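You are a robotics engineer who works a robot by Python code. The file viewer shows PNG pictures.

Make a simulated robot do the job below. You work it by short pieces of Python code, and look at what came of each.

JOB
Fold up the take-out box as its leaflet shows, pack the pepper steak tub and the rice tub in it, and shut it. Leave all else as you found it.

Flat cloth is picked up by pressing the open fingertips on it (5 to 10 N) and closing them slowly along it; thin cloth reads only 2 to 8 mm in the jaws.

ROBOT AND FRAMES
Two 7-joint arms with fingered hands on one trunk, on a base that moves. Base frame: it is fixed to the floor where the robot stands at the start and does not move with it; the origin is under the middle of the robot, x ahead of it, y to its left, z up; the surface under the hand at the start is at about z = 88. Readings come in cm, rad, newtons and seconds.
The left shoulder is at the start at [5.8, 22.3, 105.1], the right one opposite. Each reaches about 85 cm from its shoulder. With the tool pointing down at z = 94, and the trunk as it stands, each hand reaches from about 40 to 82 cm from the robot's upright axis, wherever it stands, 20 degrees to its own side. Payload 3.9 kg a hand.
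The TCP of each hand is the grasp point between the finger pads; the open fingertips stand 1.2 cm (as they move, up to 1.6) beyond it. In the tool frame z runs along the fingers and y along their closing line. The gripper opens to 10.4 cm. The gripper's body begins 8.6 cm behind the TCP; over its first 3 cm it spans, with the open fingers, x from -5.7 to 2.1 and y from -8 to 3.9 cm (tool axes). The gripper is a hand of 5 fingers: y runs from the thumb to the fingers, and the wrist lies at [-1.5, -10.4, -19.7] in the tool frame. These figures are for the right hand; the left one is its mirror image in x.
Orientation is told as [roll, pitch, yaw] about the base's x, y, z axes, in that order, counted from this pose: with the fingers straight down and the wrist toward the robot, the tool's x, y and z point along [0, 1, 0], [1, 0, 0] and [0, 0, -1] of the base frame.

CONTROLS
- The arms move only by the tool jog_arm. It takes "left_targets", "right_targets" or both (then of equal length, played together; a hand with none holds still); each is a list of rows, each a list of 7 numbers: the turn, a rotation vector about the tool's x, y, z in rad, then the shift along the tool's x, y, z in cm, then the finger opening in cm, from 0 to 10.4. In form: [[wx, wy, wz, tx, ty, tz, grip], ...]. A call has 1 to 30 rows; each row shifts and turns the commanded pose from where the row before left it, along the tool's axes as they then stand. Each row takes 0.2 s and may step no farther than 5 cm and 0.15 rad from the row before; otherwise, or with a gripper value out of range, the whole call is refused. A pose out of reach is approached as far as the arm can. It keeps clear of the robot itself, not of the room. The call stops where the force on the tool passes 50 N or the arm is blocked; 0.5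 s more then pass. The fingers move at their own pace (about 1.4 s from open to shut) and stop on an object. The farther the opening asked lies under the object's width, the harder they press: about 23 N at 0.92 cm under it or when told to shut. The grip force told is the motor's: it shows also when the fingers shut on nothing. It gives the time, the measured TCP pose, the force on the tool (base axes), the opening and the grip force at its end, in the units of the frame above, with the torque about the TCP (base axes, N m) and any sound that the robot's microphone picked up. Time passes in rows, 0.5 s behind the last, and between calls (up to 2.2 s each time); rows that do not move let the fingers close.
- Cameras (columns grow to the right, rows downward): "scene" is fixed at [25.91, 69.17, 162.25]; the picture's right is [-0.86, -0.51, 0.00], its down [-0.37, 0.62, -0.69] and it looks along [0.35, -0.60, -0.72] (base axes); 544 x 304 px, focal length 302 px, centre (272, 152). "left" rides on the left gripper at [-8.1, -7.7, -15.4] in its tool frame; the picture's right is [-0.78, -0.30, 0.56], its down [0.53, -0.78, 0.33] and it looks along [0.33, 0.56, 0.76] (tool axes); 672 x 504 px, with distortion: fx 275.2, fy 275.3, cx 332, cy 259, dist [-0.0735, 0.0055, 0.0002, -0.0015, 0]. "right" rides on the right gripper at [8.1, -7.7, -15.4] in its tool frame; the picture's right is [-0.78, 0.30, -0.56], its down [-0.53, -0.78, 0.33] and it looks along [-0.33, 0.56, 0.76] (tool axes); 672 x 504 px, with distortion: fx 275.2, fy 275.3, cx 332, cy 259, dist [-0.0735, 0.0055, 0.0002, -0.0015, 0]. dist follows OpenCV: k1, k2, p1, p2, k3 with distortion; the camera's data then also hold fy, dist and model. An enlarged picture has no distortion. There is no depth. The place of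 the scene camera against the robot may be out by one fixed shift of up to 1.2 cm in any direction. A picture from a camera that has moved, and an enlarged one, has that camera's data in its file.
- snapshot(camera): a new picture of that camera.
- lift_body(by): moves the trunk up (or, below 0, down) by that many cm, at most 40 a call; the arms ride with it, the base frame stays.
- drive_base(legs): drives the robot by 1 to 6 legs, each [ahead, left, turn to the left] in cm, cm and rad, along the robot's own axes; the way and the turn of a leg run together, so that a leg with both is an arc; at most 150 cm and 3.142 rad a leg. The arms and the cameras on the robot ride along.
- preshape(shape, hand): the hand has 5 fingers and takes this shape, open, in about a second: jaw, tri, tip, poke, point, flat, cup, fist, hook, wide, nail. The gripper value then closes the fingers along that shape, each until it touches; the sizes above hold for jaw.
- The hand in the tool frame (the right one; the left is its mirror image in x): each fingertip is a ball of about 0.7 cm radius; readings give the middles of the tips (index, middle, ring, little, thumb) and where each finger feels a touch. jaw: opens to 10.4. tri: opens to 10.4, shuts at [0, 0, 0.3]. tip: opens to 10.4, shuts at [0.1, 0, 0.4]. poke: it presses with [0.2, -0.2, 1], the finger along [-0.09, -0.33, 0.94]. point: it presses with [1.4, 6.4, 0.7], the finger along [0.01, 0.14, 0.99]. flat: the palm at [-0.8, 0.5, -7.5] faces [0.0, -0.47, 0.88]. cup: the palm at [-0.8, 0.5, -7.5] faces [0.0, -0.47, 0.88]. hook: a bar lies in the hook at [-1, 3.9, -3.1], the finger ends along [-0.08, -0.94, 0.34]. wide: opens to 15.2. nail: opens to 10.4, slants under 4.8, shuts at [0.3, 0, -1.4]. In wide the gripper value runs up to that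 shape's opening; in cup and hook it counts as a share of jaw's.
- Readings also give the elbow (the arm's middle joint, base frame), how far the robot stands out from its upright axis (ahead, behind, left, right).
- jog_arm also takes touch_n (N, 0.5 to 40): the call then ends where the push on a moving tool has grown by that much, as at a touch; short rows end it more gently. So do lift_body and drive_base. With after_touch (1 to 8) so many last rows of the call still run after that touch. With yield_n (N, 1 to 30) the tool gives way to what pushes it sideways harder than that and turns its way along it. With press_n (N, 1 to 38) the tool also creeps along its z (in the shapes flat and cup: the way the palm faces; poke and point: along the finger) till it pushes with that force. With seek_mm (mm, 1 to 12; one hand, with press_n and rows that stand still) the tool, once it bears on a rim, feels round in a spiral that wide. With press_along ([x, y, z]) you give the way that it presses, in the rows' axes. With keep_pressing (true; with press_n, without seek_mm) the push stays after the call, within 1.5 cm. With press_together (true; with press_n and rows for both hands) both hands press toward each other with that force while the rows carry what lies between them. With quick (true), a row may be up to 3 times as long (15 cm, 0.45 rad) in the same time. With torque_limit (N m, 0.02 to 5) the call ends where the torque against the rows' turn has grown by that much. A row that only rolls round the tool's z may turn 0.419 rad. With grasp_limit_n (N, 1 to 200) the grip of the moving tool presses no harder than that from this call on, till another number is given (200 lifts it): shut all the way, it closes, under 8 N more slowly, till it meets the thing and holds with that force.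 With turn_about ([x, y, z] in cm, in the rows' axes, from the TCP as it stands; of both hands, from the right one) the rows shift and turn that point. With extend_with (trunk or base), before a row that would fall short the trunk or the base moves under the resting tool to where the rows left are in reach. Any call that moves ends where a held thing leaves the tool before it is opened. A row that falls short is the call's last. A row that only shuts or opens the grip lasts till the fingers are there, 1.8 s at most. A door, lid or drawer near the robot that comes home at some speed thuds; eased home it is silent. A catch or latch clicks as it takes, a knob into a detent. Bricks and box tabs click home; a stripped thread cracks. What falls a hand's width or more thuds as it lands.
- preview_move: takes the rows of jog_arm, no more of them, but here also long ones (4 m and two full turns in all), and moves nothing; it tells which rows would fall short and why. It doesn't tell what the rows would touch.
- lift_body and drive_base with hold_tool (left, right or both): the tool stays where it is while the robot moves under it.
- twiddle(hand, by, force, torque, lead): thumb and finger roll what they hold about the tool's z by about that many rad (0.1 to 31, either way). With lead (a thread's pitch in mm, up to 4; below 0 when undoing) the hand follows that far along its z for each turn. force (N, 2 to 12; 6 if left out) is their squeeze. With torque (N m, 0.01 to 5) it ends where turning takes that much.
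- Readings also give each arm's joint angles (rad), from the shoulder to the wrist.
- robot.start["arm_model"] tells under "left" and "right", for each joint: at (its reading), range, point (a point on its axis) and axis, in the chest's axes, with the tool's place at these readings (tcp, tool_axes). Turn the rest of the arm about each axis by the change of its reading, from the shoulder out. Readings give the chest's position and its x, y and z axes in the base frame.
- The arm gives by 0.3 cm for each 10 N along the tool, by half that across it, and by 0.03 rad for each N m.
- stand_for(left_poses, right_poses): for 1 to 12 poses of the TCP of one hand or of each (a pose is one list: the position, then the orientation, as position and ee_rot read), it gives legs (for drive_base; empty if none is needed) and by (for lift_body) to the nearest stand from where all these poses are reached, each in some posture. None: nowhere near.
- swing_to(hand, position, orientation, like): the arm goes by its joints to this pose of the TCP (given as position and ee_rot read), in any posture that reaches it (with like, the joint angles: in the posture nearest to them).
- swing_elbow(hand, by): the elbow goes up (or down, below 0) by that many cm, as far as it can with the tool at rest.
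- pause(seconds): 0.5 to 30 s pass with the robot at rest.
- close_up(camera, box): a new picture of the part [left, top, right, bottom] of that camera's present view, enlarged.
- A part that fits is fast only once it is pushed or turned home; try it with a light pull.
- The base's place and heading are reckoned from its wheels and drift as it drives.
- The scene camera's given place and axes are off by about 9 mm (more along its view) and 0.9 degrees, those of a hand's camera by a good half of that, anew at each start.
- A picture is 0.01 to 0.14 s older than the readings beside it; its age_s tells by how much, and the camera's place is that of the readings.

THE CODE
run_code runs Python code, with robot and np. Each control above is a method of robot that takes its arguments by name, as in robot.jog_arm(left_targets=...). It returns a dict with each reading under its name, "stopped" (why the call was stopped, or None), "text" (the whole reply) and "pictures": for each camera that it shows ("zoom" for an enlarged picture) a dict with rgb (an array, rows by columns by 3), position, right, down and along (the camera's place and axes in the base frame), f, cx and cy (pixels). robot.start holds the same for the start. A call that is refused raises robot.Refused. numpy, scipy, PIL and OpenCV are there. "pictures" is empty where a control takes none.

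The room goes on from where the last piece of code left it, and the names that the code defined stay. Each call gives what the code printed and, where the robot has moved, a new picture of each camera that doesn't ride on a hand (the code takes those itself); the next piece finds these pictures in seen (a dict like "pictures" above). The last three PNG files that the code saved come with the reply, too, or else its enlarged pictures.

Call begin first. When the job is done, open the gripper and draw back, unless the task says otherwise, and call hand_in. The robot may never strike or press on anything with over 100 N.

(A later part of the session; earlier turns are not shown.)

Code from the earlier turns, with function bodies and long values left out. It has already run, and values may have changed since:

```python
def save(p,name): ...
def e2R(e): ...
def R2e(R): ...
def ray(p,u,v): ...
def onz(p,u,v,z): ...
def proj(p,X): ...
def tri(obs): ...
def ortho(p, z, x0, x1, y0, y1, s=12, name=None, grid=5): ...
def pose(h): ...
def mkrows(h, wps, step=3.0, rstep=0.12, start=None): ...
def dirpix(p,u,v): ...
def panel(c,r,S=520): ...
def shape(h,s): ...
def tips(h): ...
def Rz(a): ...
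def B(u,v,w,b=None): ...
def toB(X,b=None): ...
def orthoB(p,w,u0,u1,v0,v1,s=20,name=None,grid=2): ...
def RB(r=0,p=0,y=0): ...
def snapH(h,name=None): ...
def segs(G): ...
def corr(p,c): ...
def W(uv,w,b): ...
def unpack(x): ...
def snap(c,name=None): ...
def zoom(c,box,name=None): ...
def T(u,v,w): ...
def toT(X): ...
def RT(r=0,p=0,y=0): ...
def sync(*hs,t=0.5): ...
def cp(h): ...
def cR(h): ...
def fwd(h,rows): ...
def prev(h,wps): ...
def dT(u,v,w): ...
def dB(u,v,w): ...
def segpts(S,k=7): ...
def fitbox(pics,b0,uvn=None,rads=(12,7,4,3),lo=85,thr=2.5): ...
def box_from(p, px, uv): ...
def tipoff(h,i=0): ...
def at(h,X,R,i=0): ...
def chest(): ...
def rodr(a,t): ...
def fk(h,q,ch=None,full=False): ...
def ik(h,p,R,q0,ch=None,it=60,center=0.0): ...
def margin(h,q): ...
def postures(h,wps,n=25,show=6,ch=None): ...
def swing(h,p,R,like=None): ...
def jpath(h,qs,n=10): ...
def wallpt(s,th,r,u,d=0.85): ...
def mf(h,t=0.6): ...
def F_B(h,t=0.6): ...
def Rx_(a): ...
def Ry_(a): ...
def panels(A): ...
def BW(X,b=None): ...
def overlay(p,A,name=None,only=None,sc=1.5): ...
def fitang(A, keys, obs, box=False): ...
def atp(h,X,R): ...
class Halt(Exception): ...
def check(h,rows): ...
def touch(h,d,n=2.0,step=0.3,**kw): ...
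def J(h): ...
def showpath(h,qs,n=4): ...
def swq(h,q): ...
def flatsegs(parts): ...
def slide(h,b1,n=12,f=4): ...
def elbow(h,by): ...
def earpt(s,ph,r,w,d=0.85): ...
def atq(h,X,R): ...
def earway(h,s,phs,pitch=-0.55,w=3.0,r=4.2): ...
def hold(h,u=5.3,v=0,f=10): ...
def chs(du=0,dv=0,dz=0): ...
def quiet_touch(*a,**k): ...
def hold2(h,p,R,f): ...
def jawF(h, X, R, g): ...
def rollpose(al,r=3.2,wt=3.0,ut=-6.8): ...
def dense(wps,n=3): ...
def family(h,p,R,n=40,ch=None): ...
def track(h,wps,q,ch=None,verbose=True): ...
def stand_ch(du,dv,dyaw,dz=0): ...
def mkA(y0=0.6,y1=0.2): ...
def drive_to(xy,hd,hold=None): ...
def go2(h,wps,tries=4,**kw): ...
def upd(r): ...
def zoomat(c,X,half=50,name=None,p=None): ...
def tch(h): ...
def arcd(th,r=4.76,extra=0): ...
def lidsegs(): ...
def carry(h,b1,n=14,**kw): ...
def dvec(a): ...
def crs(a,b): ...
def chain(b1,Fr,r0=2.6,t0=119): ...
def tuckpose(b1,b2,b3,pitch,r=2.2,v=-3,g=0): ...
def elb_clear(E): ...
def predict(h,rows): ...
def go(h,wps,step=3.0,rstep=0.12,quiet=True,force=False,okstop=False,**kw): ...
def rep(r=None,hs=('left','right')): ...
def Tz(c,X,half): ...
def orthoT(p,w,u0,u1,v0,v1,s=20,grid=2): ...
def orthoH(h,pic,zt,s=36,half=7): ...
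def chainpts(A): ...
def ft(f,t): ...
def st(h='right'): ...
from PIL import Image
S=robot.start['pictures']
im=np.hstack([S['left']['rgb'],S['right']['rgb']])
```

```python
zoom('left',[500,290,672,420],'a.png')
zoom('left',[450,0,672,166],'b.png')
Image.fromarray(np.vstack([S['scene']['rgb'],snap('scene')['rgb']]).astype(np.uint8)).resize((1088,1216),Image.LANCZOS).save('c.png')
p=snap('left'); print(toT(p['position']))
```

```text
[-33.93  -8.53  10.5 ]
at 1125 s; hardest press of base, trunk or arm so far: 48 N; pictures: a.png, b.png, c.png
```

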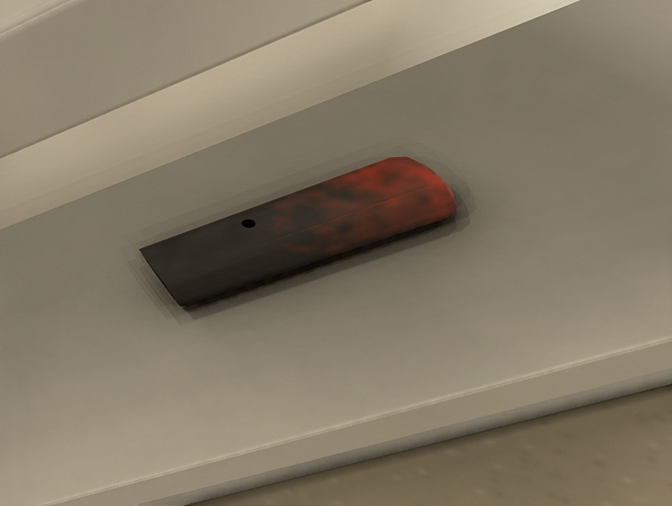

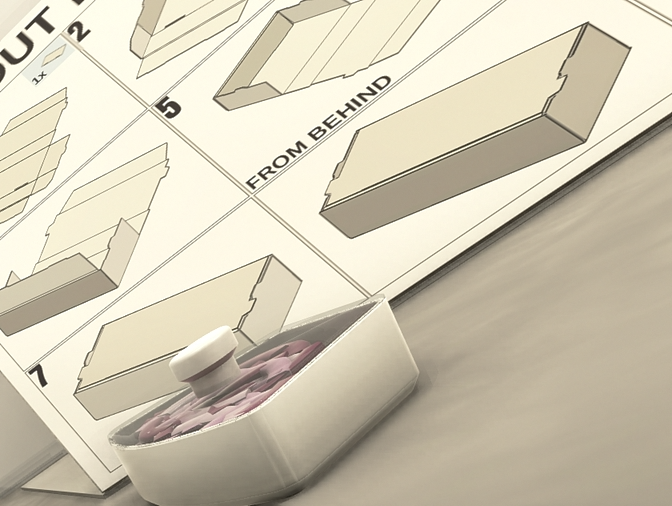

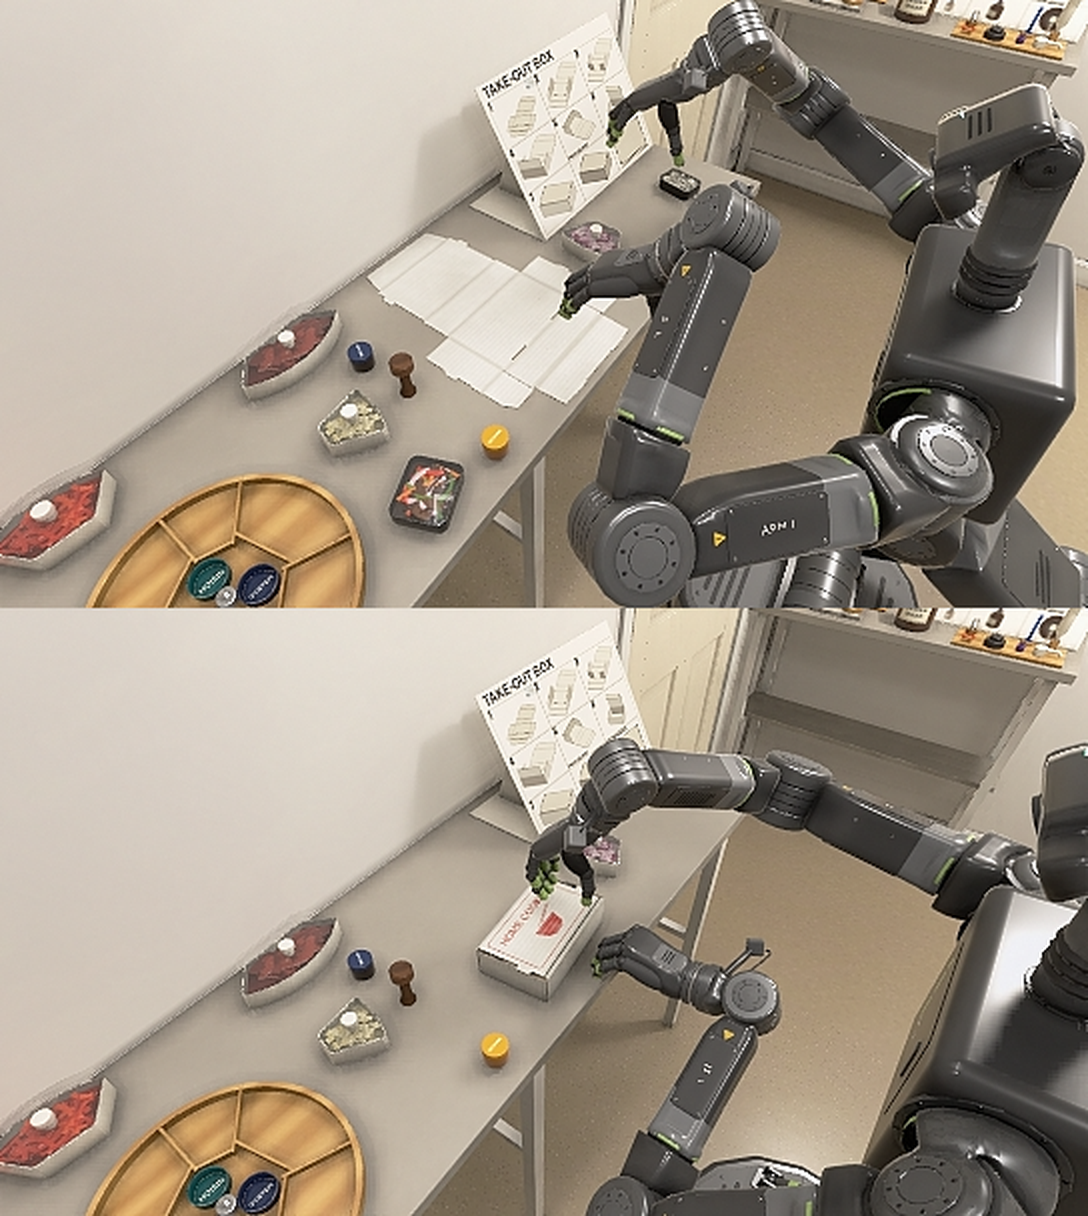

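```python
r=go('right',[(cp('right')+dB(0,0,5),None,10.4)],step=1.0,grasp_limit_n=200); st()
try:
    r=go('right',[(B(-2,-14,19),RB(0,0.0,0.05),10.4)],step=2.0); st()
except Halt as e: print(e)
rep()
snap('right','a.png')
zoomat('right',B(0,0,5),150,'b.png')
zoomat('scene',B(0,0,4),45,'c.png')
```

```text
right tips [[2.9, -0.2, 15.8], [3.0, -1.9, 15.7], [3.2, -3.5, 16.0], [3.4, -5.1, 18.0], [-8.7, -1.4, 18.4]] F [ 0.2 -0.1 -0. ] []
right tips [[3.7, -13.0, 18.8], [3.8, -14.7, 18.8], [4.0, -16.3, 19.1], [3.7, -18.0, 21.0], [-8.2, -14.3, 19.1]] F [0.1 0.1 0.2] []
t=1130.2
  left T=[-18.53  -0.15   4.38] e=[0.003, -0.745, -0.056] F=[-0.2 -0.7 -0.7] w=0.01 g=12.2 elbT=[-41.  28.  -0.]
  right T=[ -7.75 -13.66  19.18] e=[0.0, 0.008, 0.056] F=[-0.6  0.6  0.1] w=9.62 g=0.1 elbT=[-34. -39.  26.]
at 1132 s; hardest press of base, trunk or arm so far: 48 N; pictures: scene, a.png, b.png, c.png
```

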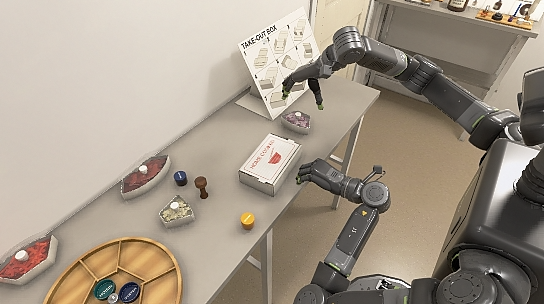

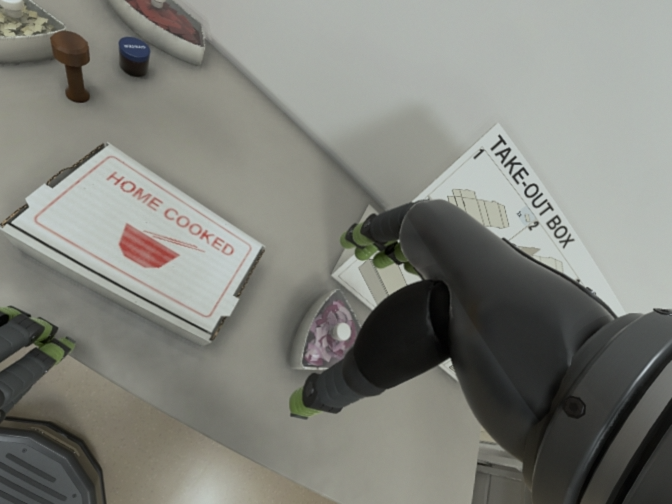

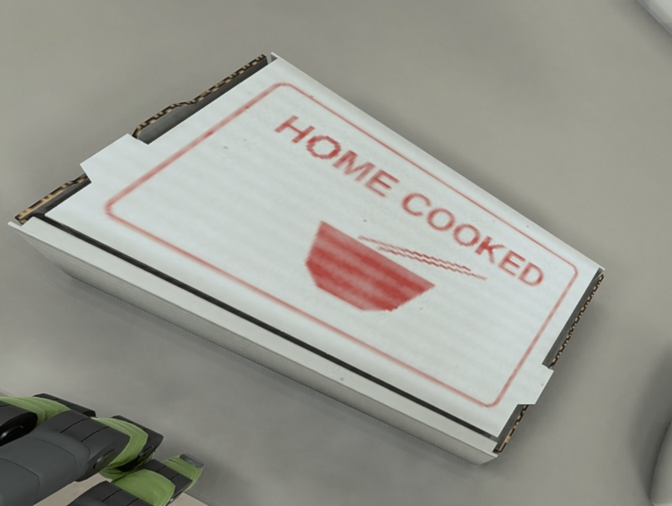

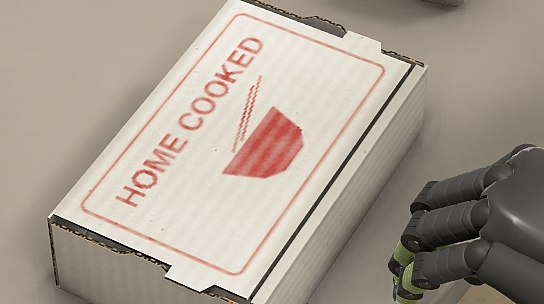

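```python
r=go('left',[(cp('left')+dB(-2,0,6),None)],step=1.5); st('left')
r=upd(robot.drive_base(legs=[[-15,0,0]])); print(r['stopped']); sync('left','right')
r=go('left',[(cp('left'),None,10.4,8)]); 
rep()
zoom('scene',[245,45,335,125],'a.png')
snap('left','b.png'); snap('right','c.png')
```

```text
left tips [[-13.0, -0.3, 10.5], [-13.1, 1.4, 10.4], [-13.0, 3.0, 10.7], [-13.7, 4.6, 11.7], [-13.7, 0.3, 10.1]] F [-0.  -0.1  0.1] []
None
t=1141.4
  left T=[-34.92  -0.48  10.42] e=[0.002, -0.746, -0.054] F=[-0.3  0.1 -0.6] w=10.17 g=0.1 elbT=[-53.  26.   2.]
  right T=[-22.19 -13.49  19.21] e=[0.001, 0.002, 0.058] F=[-0.4  0.7  0.2] w=9.62 g=0.0 elbT=[-48. -39.  25.]
at 1142 s; hardest press of base, trunk or arm so far: 48 N; pictures: scene, a.png, b.png, c.png
```

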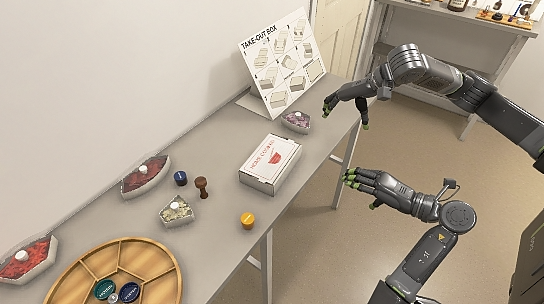

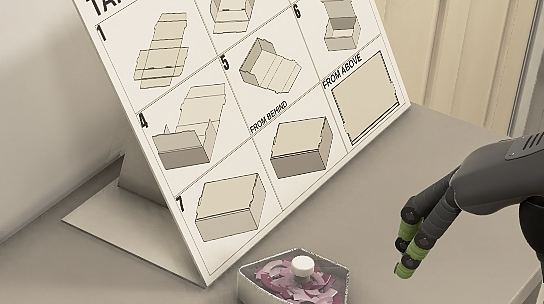

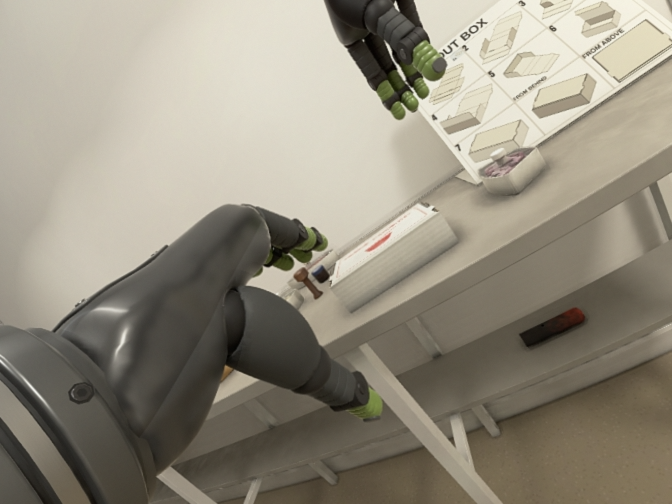

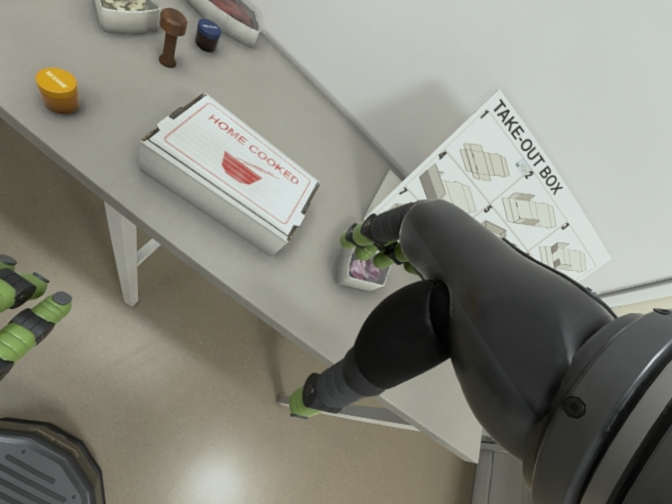

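```python
z0=zoom('scene',[225,125,315,205])
r=upd(robot.pause(seconds=30)); print(r['text'][-300:])
z1=zoom('scene',[225,125,315,205],'a.png')
try:
    a=z0['rgb'].astype(float);b=z1['rgb'].astype(float)
    import cv2
    d=np.abs(cv2.GaussianBlur(a,(0,0),2)-cv2.GaussianBlur(b,(0,0),2)).mean(2); print('diff max',d.max(),'mean',d.mean())
except Exception as e: print(e)
zoom('left',[575,5,672,85],'b.png')
now=snap('scene')['rgb'].astype(float); s0=S['scene']['rgb'].astype(float)
Image.fromarray(((now+s0)/2).astype(np.uint8)).resize((1088,608),Image.LANCZOS).save('c.png')
```

```text
up): [-23.7, 15.4]
robot x, y, heading: [-15.76, 18.89, -0.084]
stands out: [65.8, 39.9, 34.1, 46.0]
chest position: [-16.42, 18.95, 112.13]
chest axes: [[0.9924, -0.0859, -0.0879], [0.0863, 0.9963, 0.0007], [0.0875, -0.0083, 0.9961]]
hardest press of base, trunk or arm so far: 48 N
stops so far: 4
diff max 0.8033759645995436 mean 0.20622268854813092
at 1175 s; hardest press of base, trunk or arm so far: 48 N; pictures: scene, a.png, b.png, c.png
```

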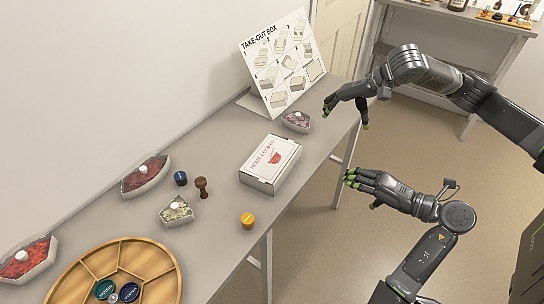

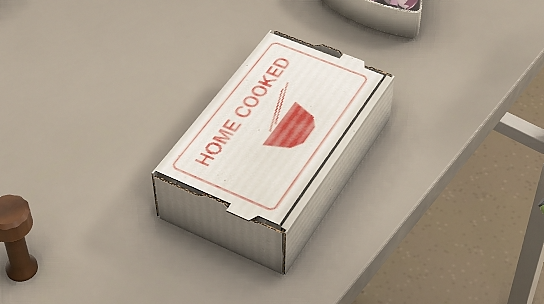

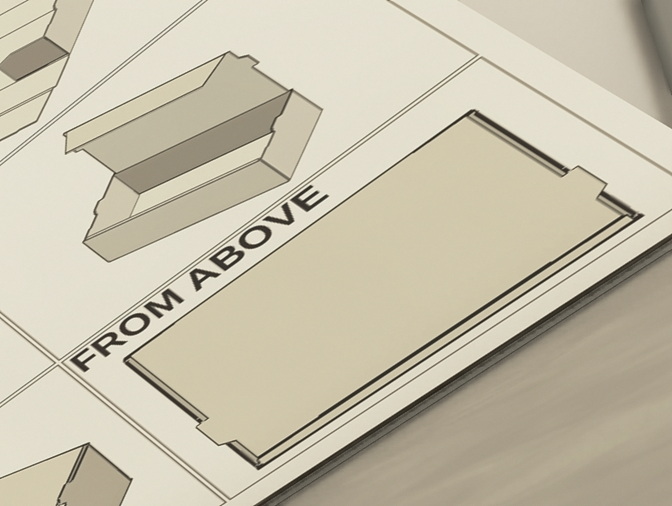

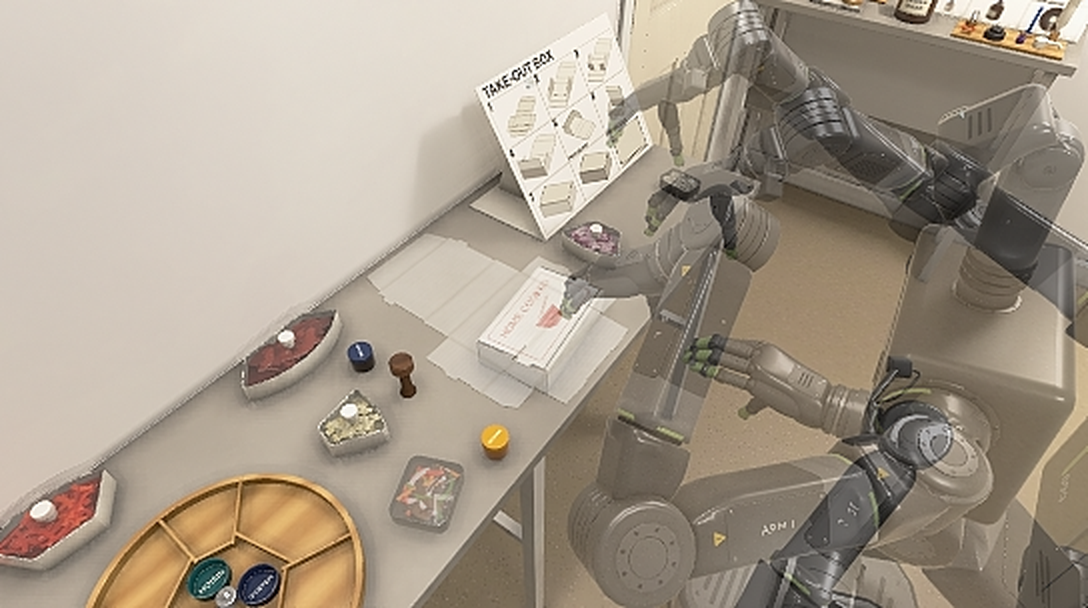

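Request:
hand_in()

```text
Handed in.
```

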